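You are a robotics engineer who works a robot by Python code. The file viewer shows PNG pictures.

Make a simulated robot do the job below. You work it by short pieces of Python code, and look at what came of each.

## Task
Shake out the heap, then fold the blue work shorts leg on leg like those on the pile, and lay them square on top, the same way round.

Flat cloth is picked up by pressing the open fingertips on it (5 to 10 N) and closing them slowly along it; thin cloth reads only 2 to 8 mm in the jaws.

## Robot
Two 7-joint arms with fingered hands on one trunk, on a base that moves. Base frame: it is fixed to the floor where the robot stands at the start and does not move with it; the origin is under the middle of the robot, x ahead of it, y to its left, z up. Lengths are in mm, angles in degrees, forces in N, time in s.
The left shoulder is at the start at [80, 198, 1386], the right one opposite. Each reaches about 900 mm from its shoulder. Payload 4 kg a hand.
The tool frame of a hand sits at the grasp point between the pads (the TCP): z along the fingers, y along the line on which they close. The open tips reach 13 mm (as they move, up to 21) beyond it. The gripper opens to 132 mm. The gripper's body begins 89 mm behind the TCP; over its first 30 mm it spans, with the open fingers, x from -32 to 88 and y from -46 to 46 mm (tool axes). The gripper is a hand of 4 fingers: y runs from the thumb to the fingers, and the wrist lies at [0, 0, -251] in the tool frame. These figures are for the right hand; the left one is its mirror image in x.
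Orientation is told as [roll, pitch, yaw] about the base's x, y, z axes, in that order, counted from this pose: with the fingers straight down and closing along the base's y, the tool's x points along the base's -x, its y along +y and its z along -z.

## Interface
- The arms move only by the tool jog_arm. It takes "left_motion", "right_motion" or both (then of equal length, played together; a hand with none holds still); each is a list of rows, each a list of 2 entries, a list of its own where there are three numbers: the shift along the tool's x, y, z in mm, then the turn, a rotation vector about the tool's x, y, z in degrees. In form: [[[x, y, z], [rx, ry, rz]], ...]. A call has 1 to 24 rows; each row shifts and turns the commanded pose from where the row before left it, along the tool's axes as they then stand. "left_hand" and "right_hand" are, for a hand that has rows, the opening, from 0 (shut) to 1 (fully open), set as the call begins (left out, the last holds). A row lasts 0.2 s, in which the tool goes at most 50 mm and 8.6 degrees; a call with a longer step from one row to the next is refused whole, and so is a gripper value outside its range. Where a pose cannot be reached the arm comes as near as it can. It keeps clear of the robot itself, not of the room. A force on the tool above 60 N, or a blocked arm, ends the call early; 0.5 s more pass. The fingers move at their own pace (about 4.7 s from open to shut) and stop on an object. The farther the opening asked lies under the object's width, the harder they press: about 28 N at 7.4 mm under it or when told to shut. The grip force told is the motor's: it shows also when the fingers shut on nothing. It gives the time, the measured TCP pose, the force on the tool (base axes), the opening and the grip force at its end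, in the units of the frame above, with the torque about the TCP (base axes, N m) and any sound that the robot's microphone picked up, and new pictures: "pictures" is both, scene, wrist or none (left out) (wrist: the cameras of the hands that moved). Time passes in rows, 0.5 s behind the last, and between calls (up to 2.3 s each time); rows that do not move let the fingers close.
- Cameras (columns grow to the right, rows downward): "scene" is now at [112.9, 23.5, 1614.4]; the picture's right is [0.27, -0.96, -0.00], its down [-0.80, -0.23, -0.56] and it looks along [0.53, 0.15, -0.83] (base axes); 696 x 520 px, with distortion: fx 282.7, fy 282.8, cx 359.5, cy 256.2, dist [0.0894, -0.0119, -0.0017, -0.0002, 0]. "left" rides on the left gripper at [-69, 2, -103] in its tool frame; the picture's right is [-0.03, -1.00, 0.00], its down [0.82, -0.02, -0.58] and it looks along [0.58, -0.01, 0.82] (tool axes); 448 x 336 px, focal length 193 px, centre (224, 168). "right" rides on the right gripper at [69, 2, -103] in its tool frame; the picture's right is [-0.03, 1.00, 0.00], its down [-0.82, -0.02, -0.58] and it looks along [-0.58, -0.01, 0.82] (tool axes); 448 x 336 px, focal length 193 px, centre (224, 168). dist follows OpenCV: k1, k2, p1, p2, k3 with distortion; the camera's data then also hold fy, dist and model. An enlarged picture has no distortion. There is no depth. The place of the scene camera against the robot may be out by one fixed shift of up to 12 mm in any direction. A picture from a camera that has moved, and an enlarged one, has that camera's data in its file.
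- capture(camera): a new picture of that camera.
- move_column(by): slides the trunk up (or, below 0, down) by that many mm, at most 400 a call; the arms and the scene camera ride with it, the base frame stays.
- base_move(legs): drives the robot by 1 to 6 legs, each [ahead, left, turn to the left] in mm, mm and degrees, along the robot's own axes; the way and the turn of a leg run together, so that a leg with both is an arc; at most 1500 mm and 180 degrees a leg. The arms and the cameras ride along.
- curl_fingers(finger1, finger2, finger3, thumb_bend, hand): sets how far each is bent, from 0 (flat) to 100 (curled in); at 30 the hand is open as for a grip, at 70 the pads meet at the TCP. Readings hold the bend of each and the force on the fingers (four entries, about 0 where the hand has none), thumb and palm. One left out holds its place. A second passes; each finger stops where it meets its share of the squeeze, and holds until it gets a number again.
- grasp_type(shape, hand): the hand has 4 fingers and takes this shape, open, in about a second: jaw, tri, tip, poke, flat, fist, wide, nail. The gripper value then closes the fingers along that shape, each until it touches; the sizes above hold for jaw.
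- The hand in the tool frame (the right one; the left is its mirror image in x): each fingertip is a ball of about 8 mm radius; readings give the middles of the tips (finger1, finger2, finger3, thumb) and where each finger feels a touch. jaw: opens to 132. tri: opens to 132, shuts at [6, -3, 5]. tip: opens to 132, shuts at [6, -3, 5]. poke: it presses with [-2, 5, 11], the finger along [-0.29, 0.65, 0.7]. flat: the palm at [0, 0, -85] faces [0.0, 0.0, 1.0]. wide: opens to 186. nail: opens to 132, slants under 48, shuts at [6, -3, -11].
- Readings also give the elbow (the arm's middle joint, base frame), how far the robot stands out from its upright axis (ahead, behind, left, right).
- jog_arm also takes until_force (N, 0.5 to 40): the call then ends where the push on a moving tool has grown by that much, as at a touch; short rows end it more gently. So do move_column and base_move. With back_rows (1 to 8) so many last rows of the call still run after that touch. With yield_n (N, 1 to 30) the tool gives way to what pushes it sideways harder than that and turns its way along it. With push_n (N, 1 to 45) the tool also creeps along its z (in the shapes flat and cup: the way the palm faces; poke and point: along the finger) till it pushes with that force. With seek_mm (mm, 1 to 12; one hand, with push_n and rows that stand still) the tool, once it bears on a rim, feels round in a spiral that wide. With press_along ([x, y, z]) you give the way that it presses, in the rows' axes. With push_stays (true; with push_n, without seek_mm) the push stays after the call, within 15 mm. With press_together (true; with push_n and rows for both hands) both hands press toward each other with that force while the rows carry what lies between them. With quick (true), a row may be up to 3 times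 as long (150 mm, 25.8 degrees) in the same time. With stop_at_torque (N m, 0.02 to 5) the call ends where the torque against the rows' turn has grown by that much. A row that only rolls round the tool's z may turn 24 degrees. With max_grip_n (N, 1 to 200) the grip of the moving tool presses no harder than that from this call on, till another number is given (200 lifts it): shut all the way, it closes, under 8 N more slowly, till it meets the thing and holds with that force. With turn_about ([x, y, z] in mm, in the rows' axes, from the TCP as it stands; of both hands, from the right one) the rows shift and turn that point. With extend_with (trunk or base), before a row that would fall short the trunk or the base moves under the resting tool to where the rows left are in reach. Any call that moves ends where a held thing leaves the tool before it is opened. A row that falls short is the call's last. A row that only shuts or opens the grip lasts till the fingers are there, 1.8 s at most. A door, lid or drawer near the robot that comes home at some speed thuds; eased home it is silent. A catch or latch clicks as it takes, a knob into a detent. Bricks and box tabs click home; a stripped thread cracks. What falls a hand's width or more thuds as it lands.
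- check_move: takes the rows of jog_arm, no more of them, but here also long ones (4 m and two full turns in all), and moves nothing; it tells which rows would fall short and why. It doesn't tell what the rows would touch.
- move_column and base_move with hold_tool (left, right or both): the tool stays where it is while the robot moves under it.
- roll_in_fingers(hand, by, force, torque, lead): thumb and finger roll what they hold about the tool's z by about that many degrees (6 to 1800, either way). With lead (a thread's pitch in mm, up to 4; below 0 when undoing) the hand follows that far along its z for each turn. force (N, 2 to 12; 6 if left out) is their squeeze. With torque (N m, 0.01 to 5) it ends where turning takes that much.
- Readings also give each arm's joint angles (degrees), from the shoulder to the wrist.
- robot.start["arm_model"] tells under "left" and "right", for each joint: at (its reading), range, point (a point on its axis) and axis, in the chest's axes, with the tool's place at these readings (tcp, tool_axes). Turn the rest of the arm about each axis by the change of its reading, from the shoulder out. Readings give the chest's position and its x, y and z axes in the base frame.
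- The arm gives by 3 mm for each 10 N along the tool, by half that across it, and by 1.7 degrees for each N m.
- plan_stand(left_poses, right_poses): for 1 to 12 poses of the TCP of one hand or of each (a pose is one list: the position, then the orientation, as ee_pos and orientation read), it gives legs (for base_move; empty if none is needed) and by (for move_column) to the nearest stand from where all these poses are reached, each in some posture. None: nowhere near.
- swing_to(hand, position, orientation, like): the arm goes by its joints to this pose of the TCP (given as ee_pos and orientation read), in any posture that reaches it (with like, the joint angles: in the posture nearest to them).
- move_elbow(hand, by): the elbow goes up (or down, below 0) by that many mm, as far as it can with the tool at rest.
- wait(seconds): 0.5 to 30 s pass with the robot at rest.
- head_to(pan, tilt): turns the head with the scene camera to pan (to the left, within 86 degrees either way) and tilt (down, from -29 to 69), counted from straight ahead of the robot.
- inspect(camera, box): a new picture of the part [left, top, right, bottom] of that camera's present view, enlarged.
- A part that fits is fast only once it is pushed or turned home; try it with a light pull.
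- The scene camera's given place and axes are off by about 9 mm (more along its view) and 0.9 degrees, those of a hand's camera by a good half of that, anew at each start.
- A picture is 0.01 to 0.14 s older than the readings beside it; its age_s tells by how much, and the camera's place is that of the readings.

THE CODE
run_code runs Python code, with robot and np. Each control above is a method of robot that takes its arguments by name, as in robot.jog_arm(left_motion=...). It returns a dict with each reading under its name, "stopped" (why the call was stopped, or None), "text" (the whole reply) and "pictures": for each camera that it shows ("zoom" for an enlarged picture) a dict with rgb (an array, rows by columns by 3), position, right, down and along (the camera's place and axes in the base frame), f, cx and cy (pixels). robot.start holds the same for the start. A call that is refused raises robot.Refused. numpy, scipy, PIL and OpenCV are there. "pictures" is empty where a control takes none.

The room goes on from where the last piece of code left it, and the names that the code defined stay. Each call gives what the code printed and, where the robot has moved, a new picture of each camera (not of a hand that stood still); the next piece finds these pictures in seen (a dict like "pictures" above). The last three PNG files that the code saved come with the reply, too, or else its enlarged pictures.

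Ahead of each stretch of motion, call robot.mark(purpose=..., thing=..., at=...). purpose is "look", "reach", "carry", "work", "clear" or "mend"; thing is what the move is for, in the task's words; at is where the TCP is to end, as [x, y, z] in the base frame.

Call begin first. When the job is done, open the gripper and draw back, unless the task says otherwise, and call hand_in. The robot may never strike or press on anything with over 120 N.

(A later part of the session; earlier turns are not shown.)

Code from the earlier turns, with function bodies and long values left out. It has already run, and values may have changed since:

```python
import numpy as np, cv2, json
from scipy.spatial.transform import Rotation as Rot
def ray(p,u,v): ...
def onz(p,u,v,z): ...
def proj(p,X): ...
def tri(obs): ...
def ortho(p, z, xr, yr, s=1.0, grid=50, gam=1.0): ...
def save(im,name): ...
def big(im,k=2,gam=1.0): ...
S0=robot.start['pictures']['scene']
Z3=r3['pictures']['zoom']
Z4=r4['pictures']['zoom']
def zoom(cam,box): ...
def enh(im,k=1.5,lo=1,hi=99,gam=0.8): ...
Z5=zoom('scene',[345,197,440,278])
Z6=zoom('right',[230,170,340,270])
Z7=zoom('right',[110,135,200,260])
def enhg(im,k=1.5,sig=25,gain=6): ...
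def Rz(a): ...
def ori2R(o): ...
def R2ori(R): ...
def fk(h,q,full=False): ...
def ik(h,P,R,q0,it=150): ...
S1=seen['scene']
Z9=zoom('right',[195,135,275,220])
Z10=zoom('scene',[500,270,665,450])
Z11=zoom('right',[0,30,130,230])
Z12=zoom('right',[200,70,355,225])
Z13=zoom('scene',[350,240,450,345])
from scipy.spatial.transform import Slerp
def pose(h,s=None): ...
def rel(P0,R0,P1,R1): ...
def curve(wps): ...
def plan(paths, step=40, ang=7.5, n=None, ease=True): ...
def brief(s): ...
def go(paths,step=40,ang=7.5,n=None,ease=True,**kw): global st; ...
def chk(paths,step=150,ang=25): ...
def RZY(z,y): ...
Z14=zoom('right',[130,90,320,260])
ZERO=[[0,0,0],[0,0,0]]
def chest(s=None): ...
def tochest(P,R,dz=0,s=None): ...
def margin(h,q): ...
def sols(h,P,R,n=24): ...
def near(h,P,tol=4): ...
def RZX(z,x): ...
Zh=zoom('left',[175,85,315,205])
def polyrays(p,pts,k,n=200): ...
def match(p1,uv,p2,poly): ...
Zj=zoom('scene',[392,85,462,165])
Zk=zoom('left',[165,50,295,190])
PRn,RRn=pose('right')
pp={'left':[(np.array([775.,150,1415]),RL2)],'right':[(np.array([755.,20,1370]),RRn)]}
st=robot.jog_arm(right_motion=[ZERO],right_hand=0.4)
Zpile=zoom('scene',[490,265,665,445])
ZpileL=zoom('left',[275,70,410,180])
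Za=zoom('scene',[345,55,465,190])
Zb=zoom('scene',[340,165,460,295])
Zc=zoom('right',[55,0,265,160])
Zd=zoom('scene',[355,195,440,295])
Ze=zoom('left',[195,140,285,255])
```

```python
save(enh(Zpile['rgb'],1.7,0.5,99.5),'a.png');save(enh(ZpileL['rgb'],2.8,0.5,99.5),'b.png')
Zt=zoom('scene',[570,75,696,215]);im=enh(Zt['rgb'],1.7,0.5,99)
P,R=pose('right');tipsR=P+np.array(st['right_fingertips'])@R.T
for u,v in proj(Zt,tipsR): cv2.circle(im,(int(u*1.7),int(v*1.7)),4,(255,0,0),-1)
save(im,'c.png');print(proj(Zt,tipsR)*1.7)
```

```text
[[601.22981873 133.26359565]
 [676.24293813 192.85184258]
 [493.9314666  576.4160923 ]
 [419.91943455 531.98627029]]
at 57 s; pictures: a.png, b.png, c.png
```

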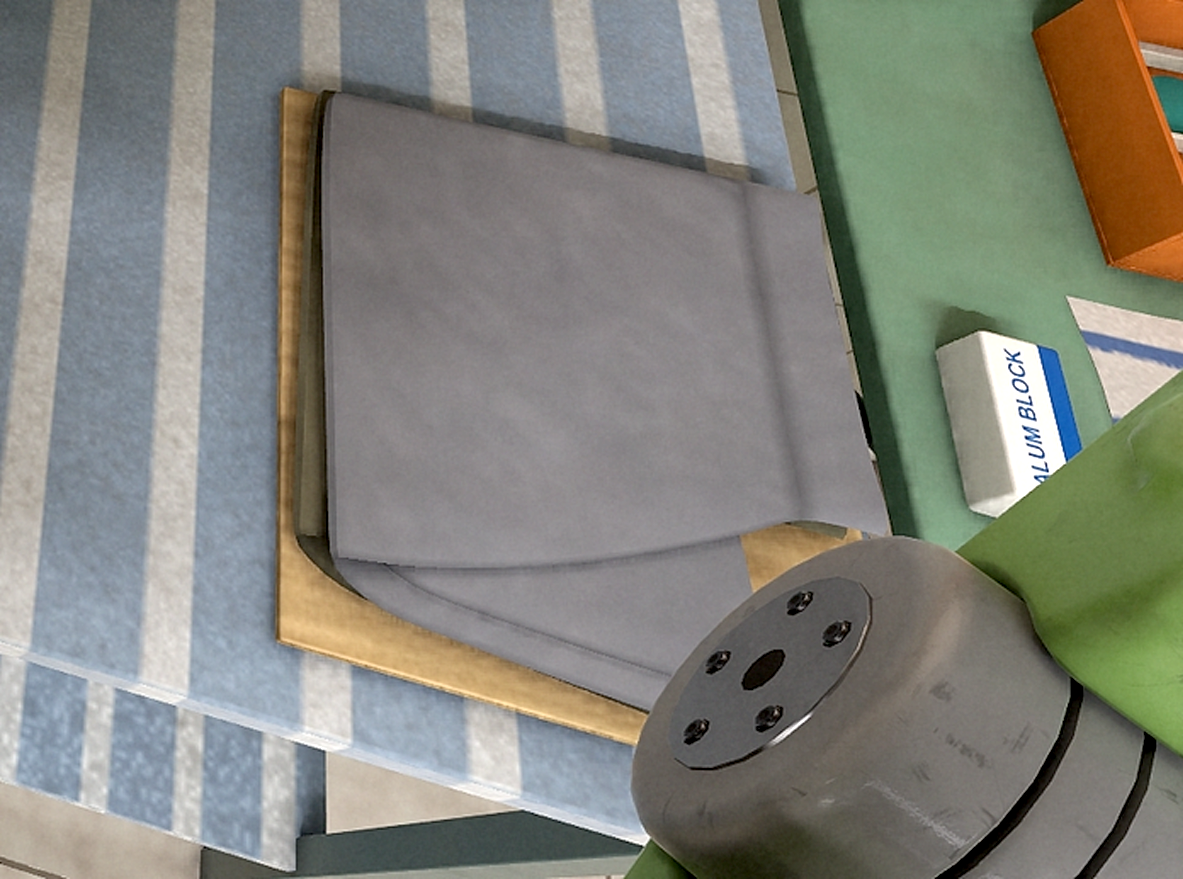

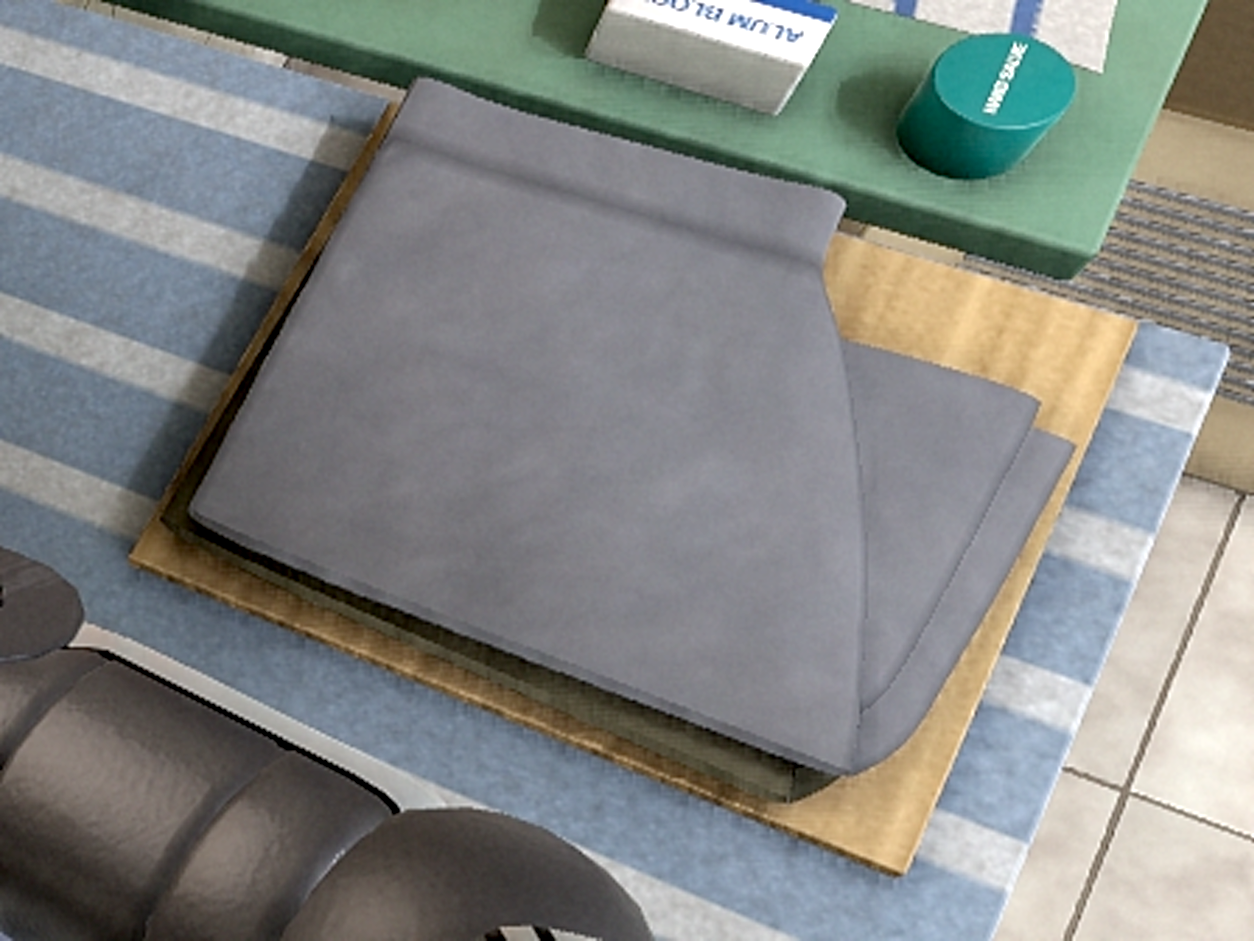

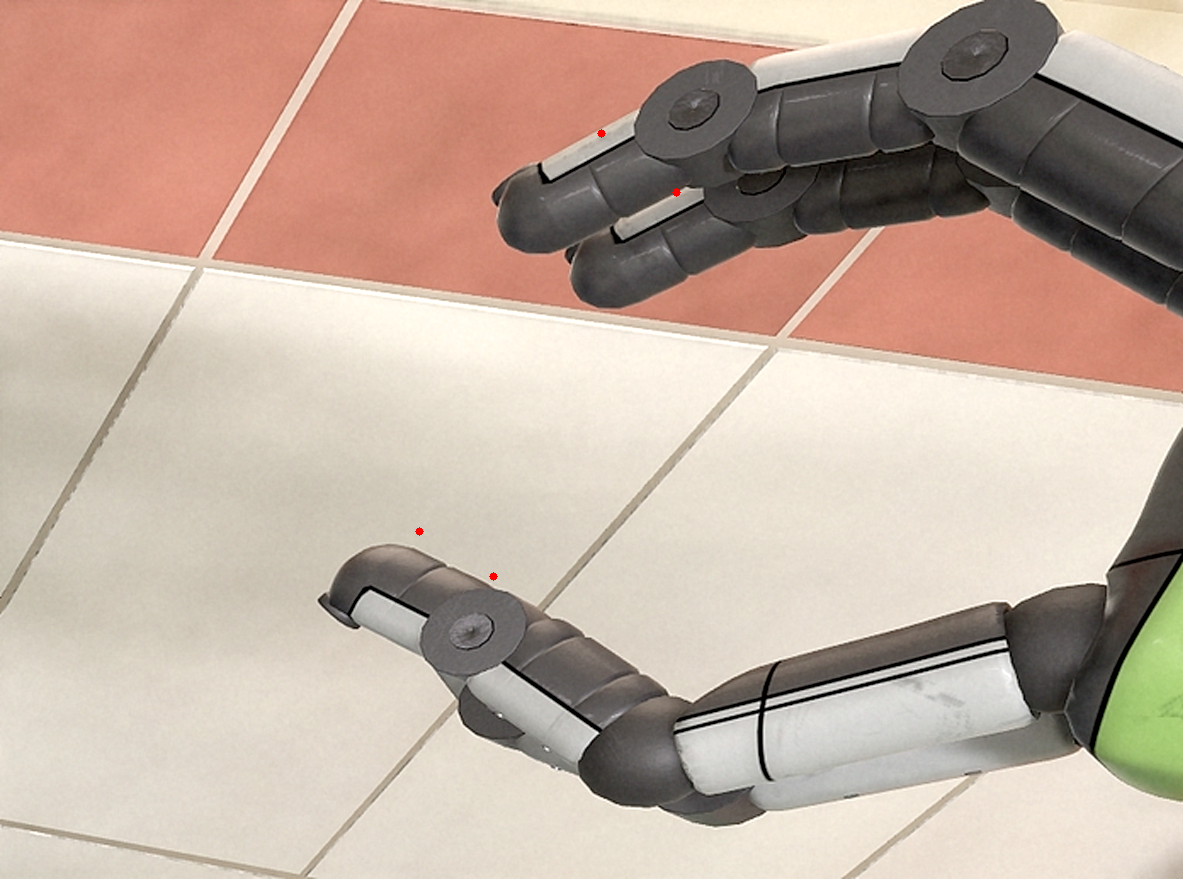

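```python
from scipy.optimize import least_squares
def corr(p,x):
    q=dict(p);B=np.stack([p['right'],p['down'],p['along']],1).astype(float)
    B2=B@Rot.from_rotvec(np.radians(x[3:6])).as_matrix()
    q['position']=np.array(p['position'])+B@x[:3];q['right'],q['down'],q['along']=B2.T;return q
def O(c,p,u,v,k=1): return (c,p,u/k-(0.5-0.5/k),v/k-(0.5-0.5/k))
feat={
'A':[O('s',Z5,1025,345,1.7),O('r',Z6,200,650,2.5),O('r',Z9,350,660,2.6),O('r',Z14,560,46,2.6)],
'B':[O('s',Z5,358,80,1.7),O('s',Z13,365,75,1.7),O('r',Z12,822,773,2.6),O('r',Z14,682,531,2.6)],
'bRN':[O('s',Z4,684,676,1.5),O('s',Z10,888,802,1.7),O('r',Z3,4,62),O('l',ZpileL,1138,322,2.8)],
'bLN':[O('r',Z7,600,62,2.5),O('r',Z11,303,58,2.6),O('s',Zpile,279,638,1.7),O('l',ZpileL,905,872,2.8)],
'bLF':[O('r',Z7,697,744,2.5),O('s',Zpile,284,88,1.7),O('l',ZpileL,130,558,2.8)],
'wN':[O('s',Z4,693,430,1.5),O('s',Z10,858,514,1.7),O('r',Z3,53,163),O('l',ZpileL,845,198,2.8)],
'wF':[O('s',Z4,680,160,1.5),O('s',Z10,790,178,1.7),O('s',Zpile,819,196,1.7),O('l',ZpileL,418,78,2.8),O('r',Z11,27,808,2.6)],
'h1':[O('s',Z4,555,560,1.5),O('s',Z10,740,684,1.7),O('r',Z3,71,99),O('l',ZpileL,1040,402,2.8)],
'h2':[O('s',Z4,525,585,1.5),O('s',Z10,712,719,1.7),O('r',Z3,77,84),O('l',ZpileL,1075,445,2.8)],
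'fN':[O('r',Z7,535,238,2.5),O('r',Z11,258,203,2.6),O('s',Zpile,334,556,1.7),O('l',ZpileL,852,768,2.8)],
'fF':[O('r',Z7,635,790,2.5),O('s',Zpile,335,93,1.7),O('l',ZpileL,189,514,2.8)],
'T':[O('s',Za,640,765,1.7),O('r',Zc,683,103,2.8)],
'small':[O('s',Zj,576,396,1.7),O('l',Zh,480,142,2.7),O('l',Zk,780,232,2.7)],
'tabRN':[O('s',S0,590,381),O('s',S1,654,463),O('l',ZpileL,1228,347,2.8)],
}
def tipw(P,o,t): return np.array(P)+ori2R(o)@np.array(t)
r1=([570.4,23.3,1040.4],[0,0.2,-5.0]);l1=([556.1,261.9,1039.3],[-0.1,0.3,-5.0]);l3=([743.4,193.2,1356.5],[29.5,-65.5,-90.9])
known=[(O('s',Zt,537,210,1.7),tipsR[0]),(O('s',Zt,610,268,1.7),tipsR[1]),(O('s',Zt,376,588,1.7),tipsR[3]),
(O('s',Z13,298,535,1.7),tipw(*l1,[-18,-74,5])),(O('s',Z13,260,660,1.7),tipw(*l1,[18,-74,5])),(O('s',Z13,602,622,1.7),tipw(*r1,[18,74,5])),(O('s',Z13,630,498,1.7),tipw(*r1,[-18,74,5])),
(O('r',Z12,965,303,2.6),tipw(*r1,[18,74,5])),(O('r',Z12,876,570,2.6),tipw(*r1,[-18,74,5])),(O('r',Z11,532,452,2.6),tipw(*r1,[18,-74,5])),(O('r',Z11,606,645,2.6),tipw(*r1,[-18,-74,5])),
(O('l',Zk,360,550,2.7),tipw(*l3,[-18,21,5])),(O('l',Zk,805,556,2.7),tipw(*l3,[-18,-21,5])),(O('l',Zk,386,855,2.7),tipw(*l3,[18,21,5])),(O('l',Zk,758,860,2.7),tipw(*l3,[18,-21,5]))]
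def resid(x,show=False):
    X={'s':x[:6],'r':x[6:12],'l':x[12:18]};res=[]
    for n,obs in feat.items():
        ob=[(corr(p,X[c]),u,v) for c,p,u,v in obs];Pt,e=tri(ob)
        if show: print(n,Pt.round(1),np.round(e,1))
        for p,u,v in ob:
            o,d=ray(p,u,v);res+=list(np.cross(d,Pt-o)/1.5)
    for (c,p,u,v),Pt in known:
        o,d=ray(corr(p,X[c]),u,v);e=np.cross(d,Pt-o);res+=list(e/1.2)
        if show: print(c,np.linalg.norm(e).round(1),end='; ')
    res+=list(x/np.array([7,7,9,.7,.7,.7]+[3,3,4,.4,.4,.4]*2))
    return np.array(res)
sol=least_squares(resid,np.zeros(18),loss='soft_l1');print(sol.x.round(2).reshape(3,6));resid(sol.x,True)
CAL={'scene':sol.x[:6],'right':sol.x[6:12],'left':sol.x[12:]}
def cap(cam): return corr(robot.capture(camera=cam)['pictures'][cam],CAL[cam])
def zoom(cam,box): return corr(robot.inspect(camera=cam,box=box)['pictures']['zoom'],CAL[cam])
```

```text
[[-4.680e+00 -2.850e+00 -2.472e+01  3.400e-01 -6.700e-01  2.500e-01]
 [-5.710e+00  4.210e+00 -8.400e+00 -8.000e-02 -1.000e-01  2.100e-01]
 [-2.010e+00 -6.800e-01 -1.000e+00  9.000e-02 -1.000e-02  6.100e-01]]
A [793.1 -34.8 849.9] [1.1 1.5 0.8 0.7]
B [866.  210.9 832. ] [0.9 0.3 0.9 0.3]
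bRN [ 460.4 -481.9  828.1] [0.4 1.  0.8 0.5]
bLN [ 486.8 -195.3  824.8] [0.9 0.3 0.4 0.5]
bLF [ 813.9 -224.4  828.2] [0.2 0.8 0.8]
wN [ 588.8 -486.6  854.9] [1.7 0.5 1.5 0.7]
wF [ 777.6 -503.   857.4] [0.8 0.2 0.7 0.5 0.6]
h1 [ 495.3 -410.   851.3] [0.9 0.4 0.6 1.4]
h2 [ 478.2 -395.5  848.5] [0.8 0.3 0.8 1.3]
fN [ 524.  -213.   856.4] [0.5 1.3 0.4 1.5]
fF [ 795.  -238.5  859.8] [1.1 0.6 1.7]
T [ 726.8  125.3 1278.8] [0.1 0.1]
small [ 750.7  119.8 1364.1] [1.9 0.4 1.6]
tabRN [ 421.1 -488.3  813.5] [1.3 2.7 3. ]
s 1.2; s 0.7; s 0.3; s 1.8; s 2.1; s 2.3; s 1.5; r 1.8; r 0.9; r 0.7; r 2.0; l 0.7; l 0.6; l 0.2; l 0.6;
at 57 s; pictures: none, as the robot has not moved
```

```python
ZeC=corr(Ze,CAL['left']);ZdC=corr(Zd,CAL['scene']);ZcC=corr(Zc,CAL['right'])
pin=pose('left')[0]+pose('left')[1]@[-18,0,7]
Zs=zoom('scene',[350,130,450,295]);im=enh(Zs['rgb'],1.9,0.5,40);im2=enh(Zc['rgb'],2.8,0.5,70)
for uv,col in [((748,770),(255,0,0)),((440,735),(0,255,0)),((650,865),(255,255,0))]:
    for z in range(900,1250,50):
        X=onz(ZeC,uv[0]/2.8,uv[1]/2.8,z)
        if col==(255,0,0):print(X.round(),np.linalg.norm(X-pin).round())
        for I,Z,k in((im,Zs,1.9),(im2,ZcC,2.8)):
            u,v=proj(Z,X)[0]*k;cv2.circle(I,(int(u),int(v)),3,col,-1);cv2.putText(I,str(z),(int(u)+4,int(v)),0,0.4,col,1)
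save(im,'a.png');save(im2,'b.png')
Ze2=zoom('left',[228,205,288,255]);save(enh(Ze2['rgb'],2.8,0.5,97,0.6),'c.png')
```

```text
[767. 170. 900.] 527.0
[765. 171. 950.] 477.0
[ 762.  172. 1000.] 428.0
[ 760.  173. 1050.] 378.0
[ 757.  174. 1100.] 329.0
[ 755.  175. 1150.] 280.0
[ 752.  176. 1200.] 231.0
at 57 s; pictures: a.png, b.png, c.png
```

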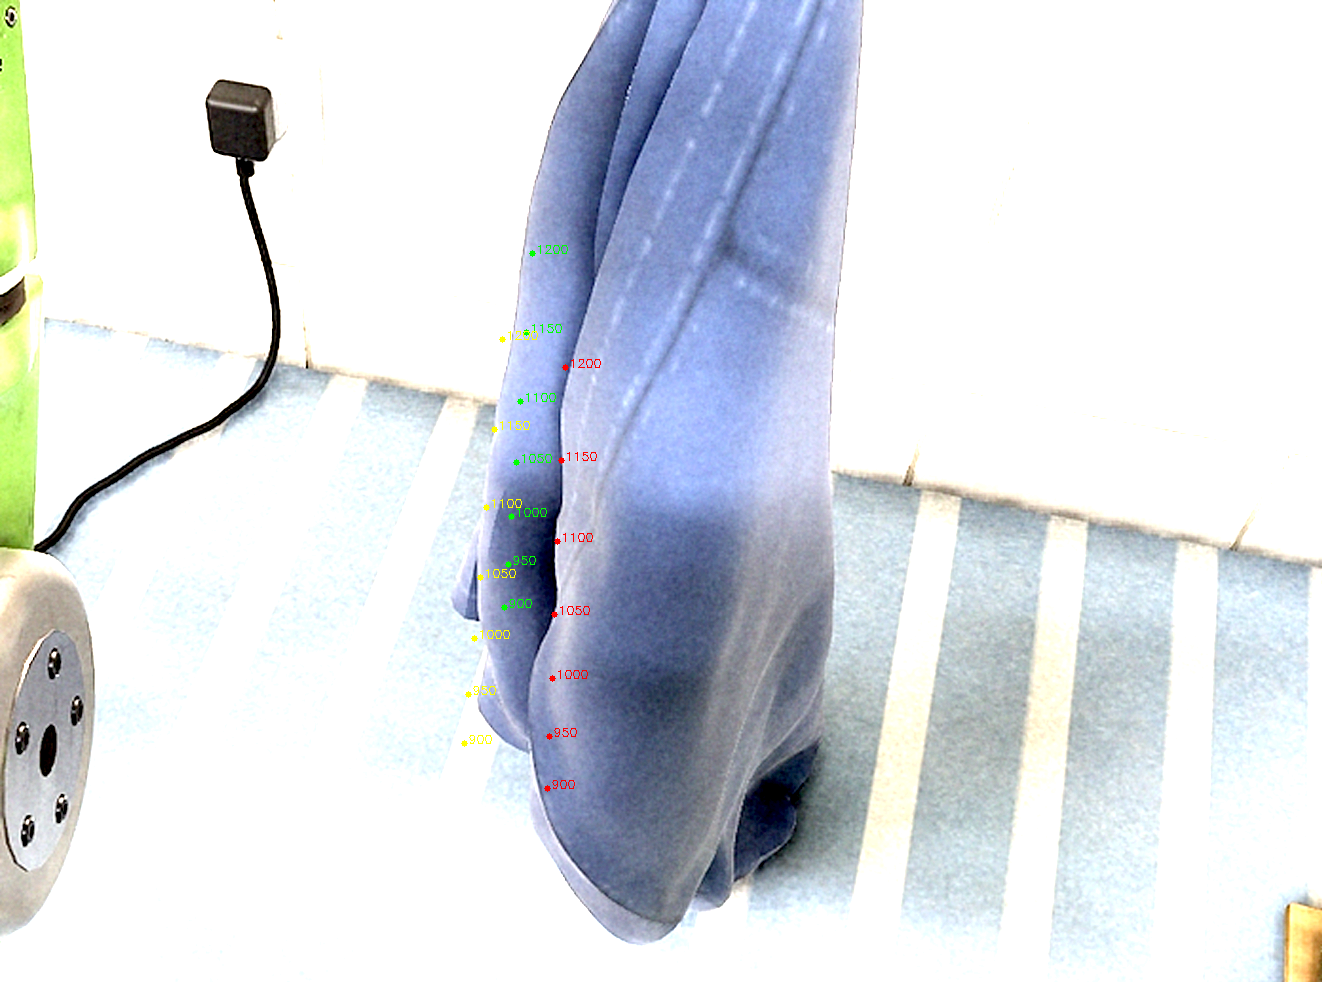

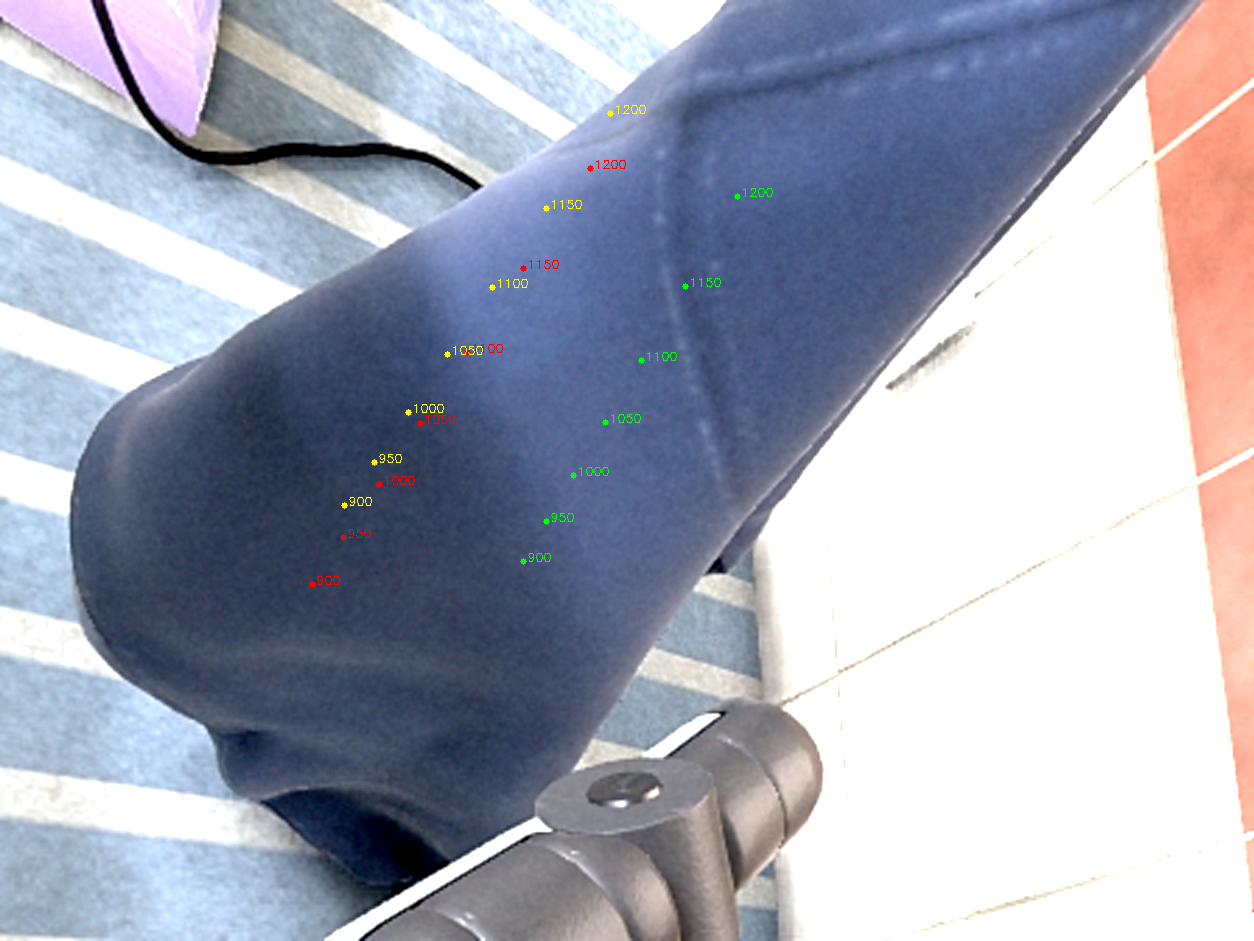

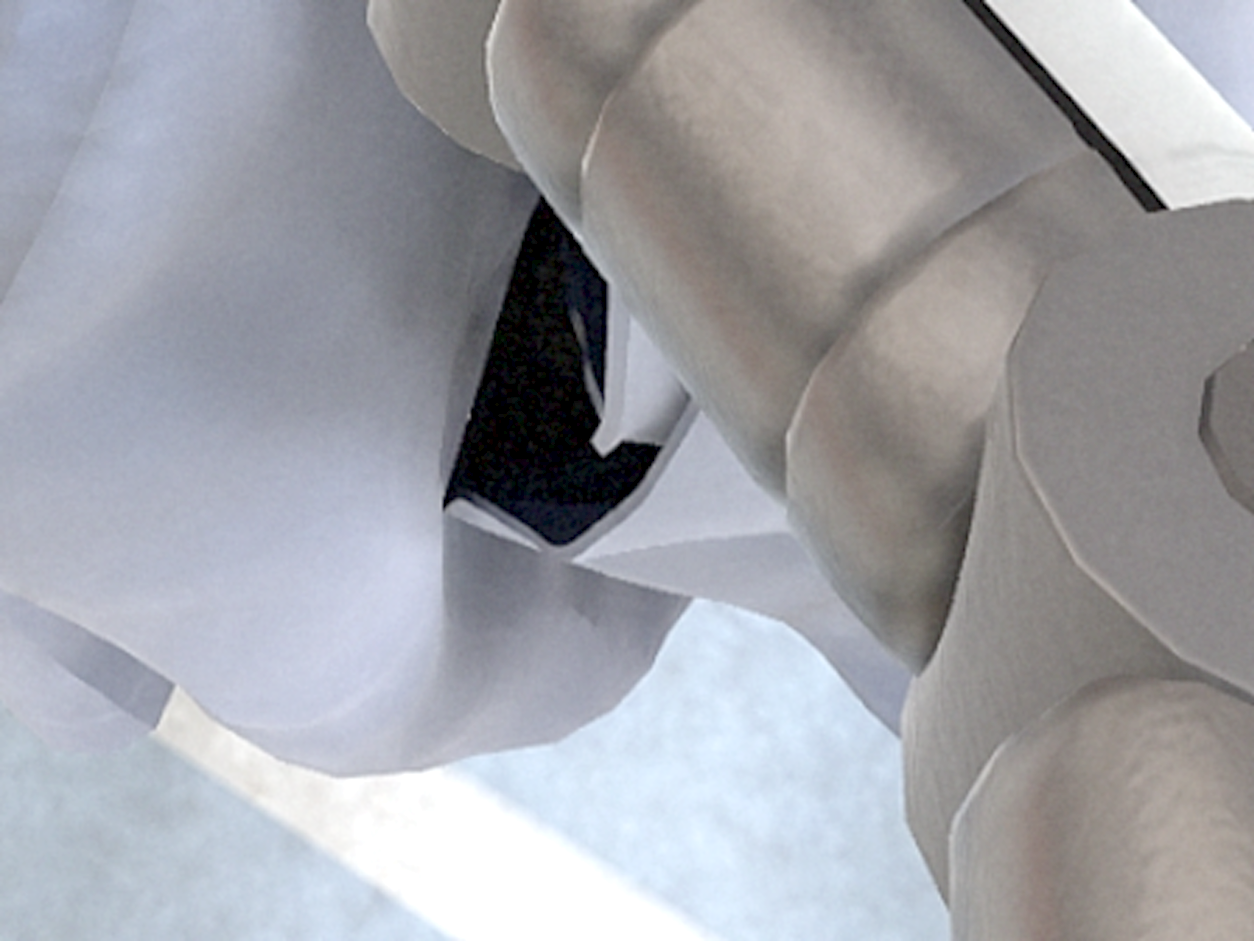

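```python
print('bottom',tri([(ZdC,800/1.7,680/1.7),(ZcC,370/2.8,885/2.8)]),tri([(ZdC,590/1.7,822/1.7),(ZcC,75/2.8,560/2.8)]))
PLn,RLn=pose('left');PRn,RRn=pose('right')
RLa=Rz(35)@RLn;RLb=Rz(72)@RLn@Rot.from_euler('y',-8,degrees=True).as_matrix()
RRb=RZX([0.75,0.62,-0.15],[0,0,1])
pp={'left':[(np.array([820.,175,1470]),RLa),(np.array([860.,200,1500]),RLb)],
    'right':[(np.array([690.,-40,1290]),Slerp([0,1],Rot.from_matrix([RRn,RRb]))(0.5).as_matrix()),(np.array([700.,70,1200]),RRb)]}
print(RLb.round(2))
chk(pp)
print(sols('left',*tochest(*pp['left'][1])),sols('right',*tochest(*pp['right'][1])))
```

```text
bottom (array([807.63912838,  37.76608329, 819.32081731]), [1.5621941237074108, 1.562194123707159]) (array([653.71281068, 116.15762143, 977.86006259]), [6.852831425105991, 6.852831425105938])
[[-0.45 -0.14  0.88]
 [ 0.12  0.97  0.22]
 [-0.88  0.2  -0.42]]
every row is in reach
left fingertips at the last pose, as now bent (base frame): [[873.0, 207.0, 1515.0], [857.0, 208.0, 1483.0], [858.0, 199.0, 1481.0], [874.0, 193.0, 1513.0]]
right fingertips at the last pose, as now bent (base frame): [[729.0, 49.0, 1216.0], [725.0, 44.0, 1180.0], [681.0, 97.0, 1180.0], [685.0, 100.0, 1216.0]]
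{1: (50, [-20, 30, 92, 30, 108, 113, -122]), -1: (40, [-20, 31, 89, 33, 3, -114, 132])} {1: (20, [-4, -49, 70, 97, -144, 63, -152]), -1: (96, [-4, -36, 52, 109, 68, -68, 70])}
at 57 s; pictures: scene
```

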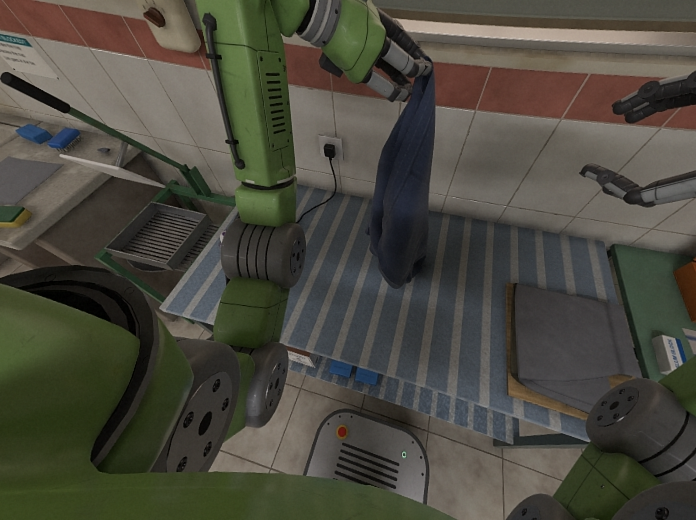

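```python
pp['right'][1]=(np.array([690.,70,1210]),RRb)
robot.mark(purpose='reach',thing='blue work shorts (other side of the waistband)',at=[820,185,1180])
go(pp,step=25,ang=6)
st=robot.wait(seconds=1.0)
S5=cap('scene');R6=cap('right');L5=cap('left')
```

```text
t 59.9 stopped stopped in row 11 (right hand): the arm was blocked (upper arm on the robot's body); the commanded pose is now the measured one chest z 1377.6 base [191.6, 118.4, -5.1]
left [841.1, 188.1, 1487.6] [24.0, -57.8, -30.9] F [0.9, -0.3, -5.8] w 0.0 grip 27.7 [0.0, 0.0, 0.1, 0.1, 0.0, 0.0] q [-13.3, 34.9, 70.7, 62.5, 38.0, -137.2, 130.8]
right [691.1, 8.1, 1245.3] [47.9, 71.0, -88.1] F [-0.2, -2.0, -2.7] w 52.7 grip 0.0 [0.1, 0.0, 0.0, 0.1, 0.1, 0.0] q [11.0, -41.5, 73.5, 98.9, 85.8, -90.4, 60.6]
["left joints allow a turn about the tool's z of: [320.0, -50.0]", "right joints allow a turn about the tool's z of: [0.0, -250.0]", 'the right upper arm leant on something, up to 56 N', 'hardest press of base, trunk or arm so far: 53 N', 'stops so far: 1', "stopped in row 11 (right hand): the arm was blocked (upper arm on the robot's body); the commanded pose is now the measured one"]
at 61 s; hardest press of base, trunk or arm so far: 53 N; pictures: scene, right, left
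```

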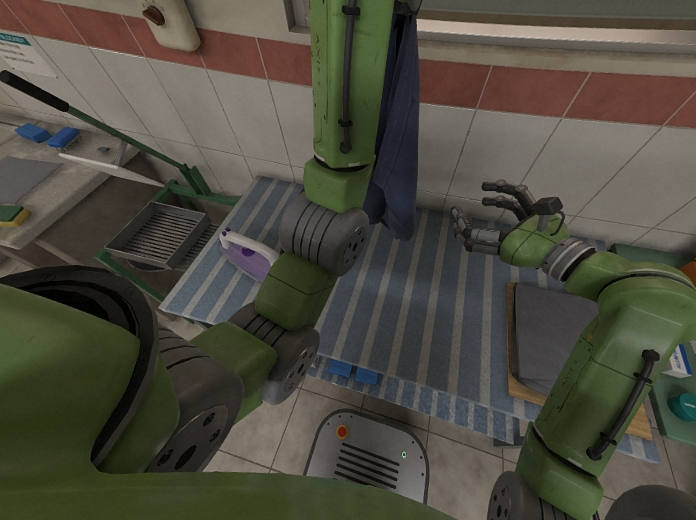

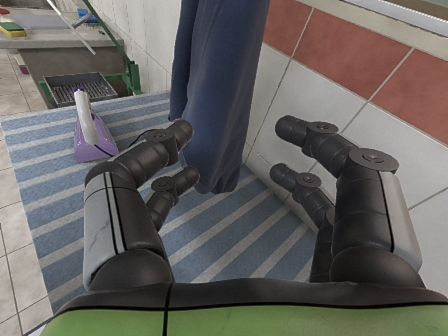

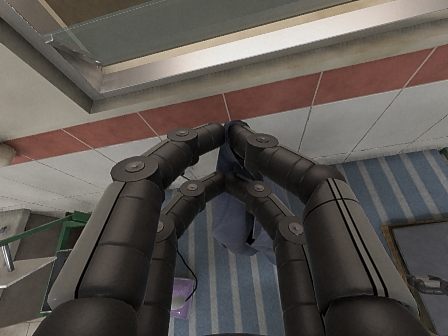

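```python
Za=zoom('right',[150,0,290,200]);save(enh(Za['rgb'],2.8,0.5,70),'a.png')
Zb=zoom('left',[195,170,295,275]);save(enh(Zb['rgb'],2.8,0.5,90),'b.png')
Zc=zoom('scene',[345,100,440,250]);save(enh(Zc['rgb'],1.9,0.5,70),'c.png')
print(pose('left')[1].round(2),st['right_elbow'],st['right_ft_force'])
```

```text
[[-0.46  0.17  0.87]
 [ 0.27  0.96 -0.05]
 [-0.85  0.22 -0.49]] [262.0, -86.0, 1129.0] [-0.2, -2.0, -2.7]
at 64 s; hardest press of base, trunk or arm so far: 53 N; pictures: a.png, b.png, c.png
```

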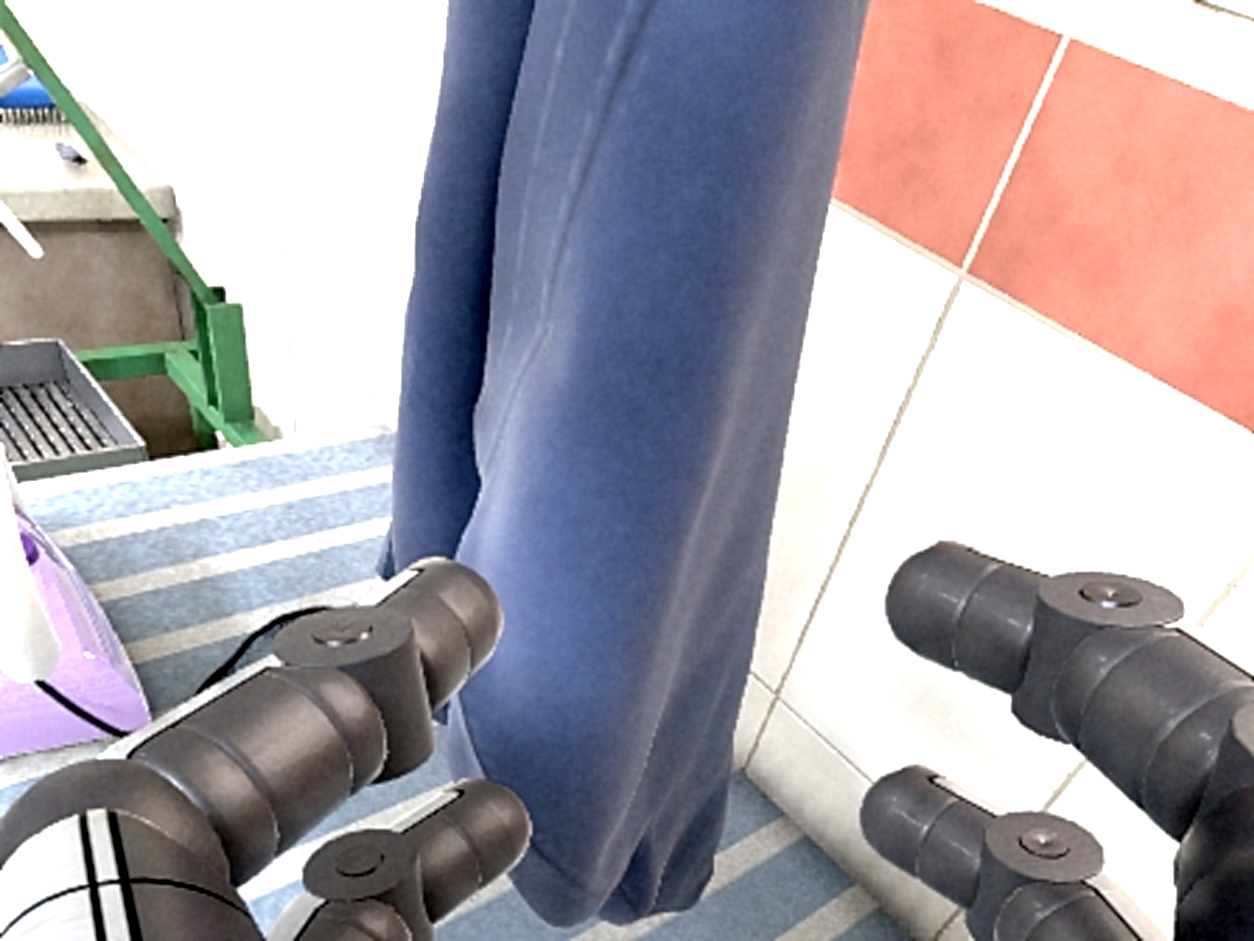

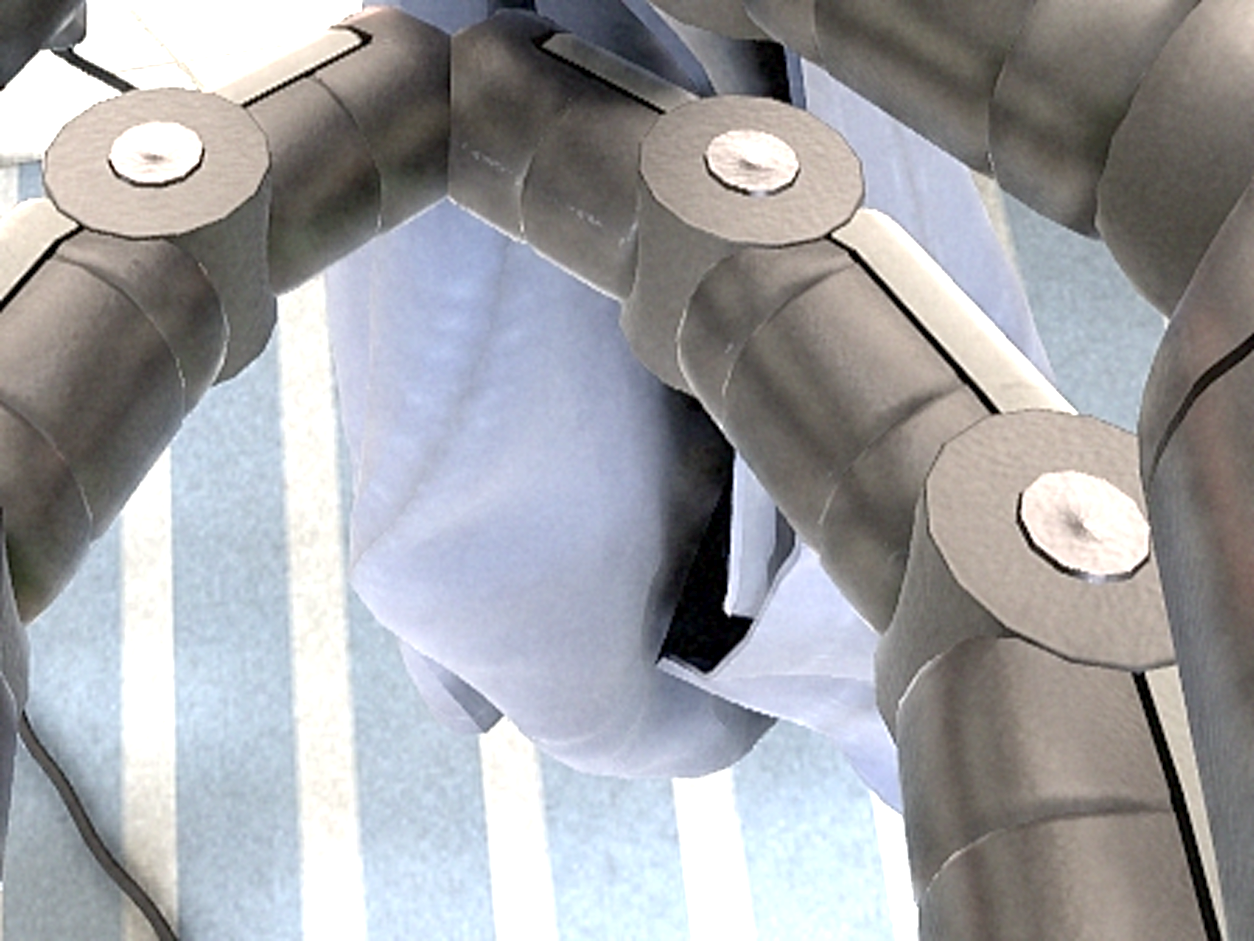

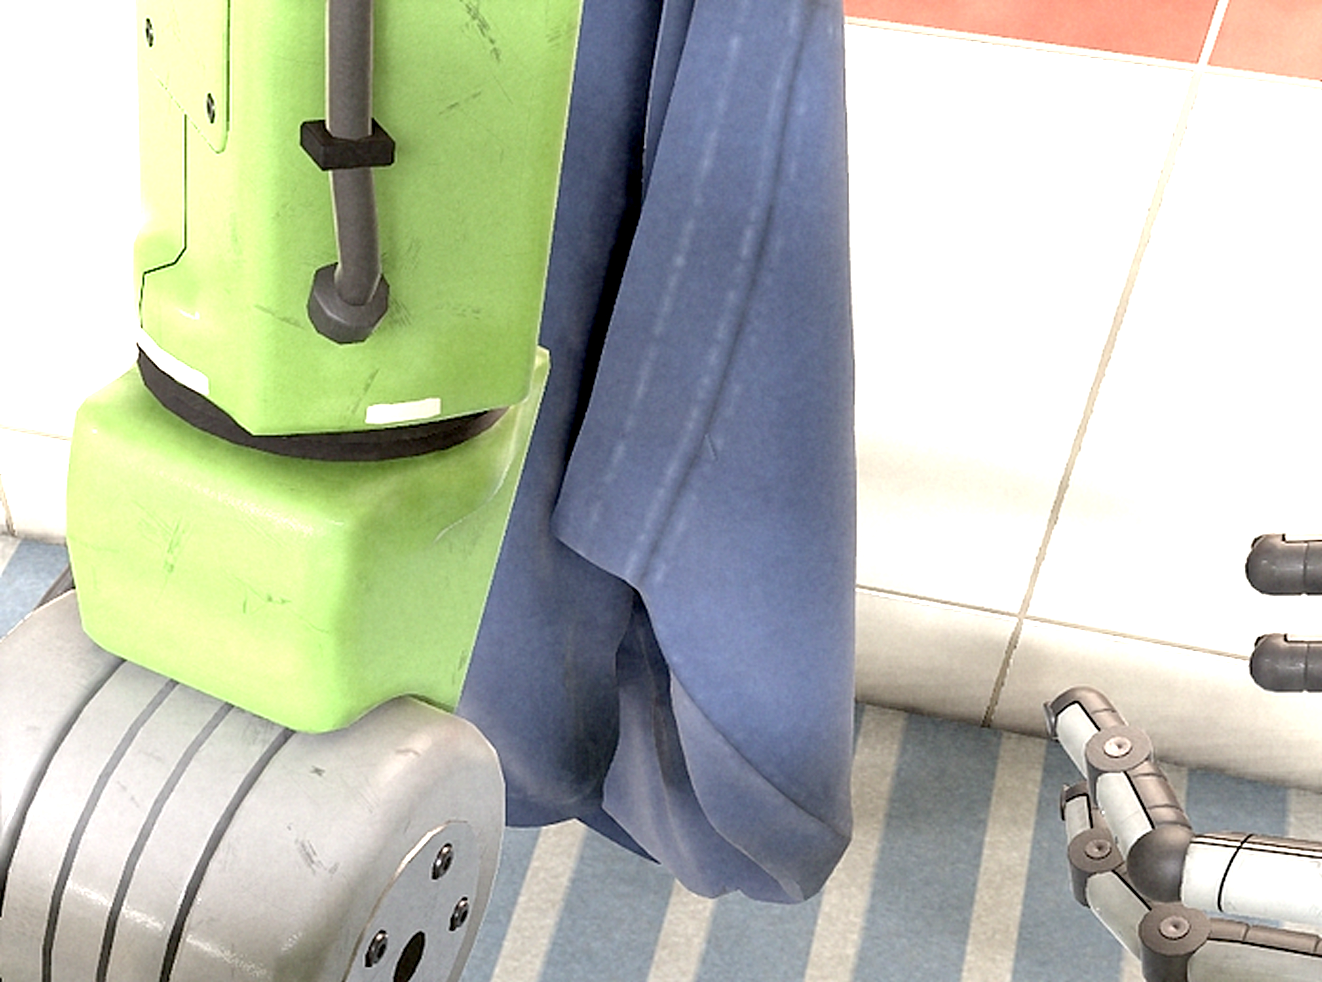

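```python
pin=pose('left')[0]+pose('left')[1]@[-18,0,7]
for uv in [(660,660),(712,672),(730,615)]:
    X,e=tri([(Zc,553/1.9,535/1.9),(Zb,uv[0]/2.8,uv[1]/2.8)]);print(X.round(1),np.round(e,1),np.linalg.norm(X-pin).round(),proj(Za,X)*2.8)
X,e=tri([(Zc,637/1.9,587/1.9),(Za,478/2.8,470/2.8)]);print('kink',X,e,proj(Zb,X)*2.8)
Zd=zoom('scene',[362,150,422,215]);save(enh(Zd['rgb'],1.7,0.5,85),'a.png')
Ze=zoom('scene',[365,0,435,130]);save(enh(Ze['rgb'],1.9,0.5,60),'b.png')
Zf=zoom('left',[230,215,275,255]);save(enh(Zf['rgb'],2.8,0.5,99,0.45),'c.png')
```

```text
[ 816.2  204.4 1163.3] [2.8 2.8] 339.0 [[481.23201335 436.30140228]]
[ 810.7  198.3 1168.4] [2.5 2.5] 334.0 [[480.66714961 434.47647911]]
[ 822.2  195.7 1158.5] [6.7 6.7] 343.0 [[507.53229325 456.6307734 ]]
kink [ 783.64210536  167.82364381 1176.33004587] [1.548951988483205, 1.5489519884837357] [[867.68776851 776.59042423]]
at 67 s; hardest press of base, trunk or arm so far: 53 N; pictures: a.png, b.png, c.png
```

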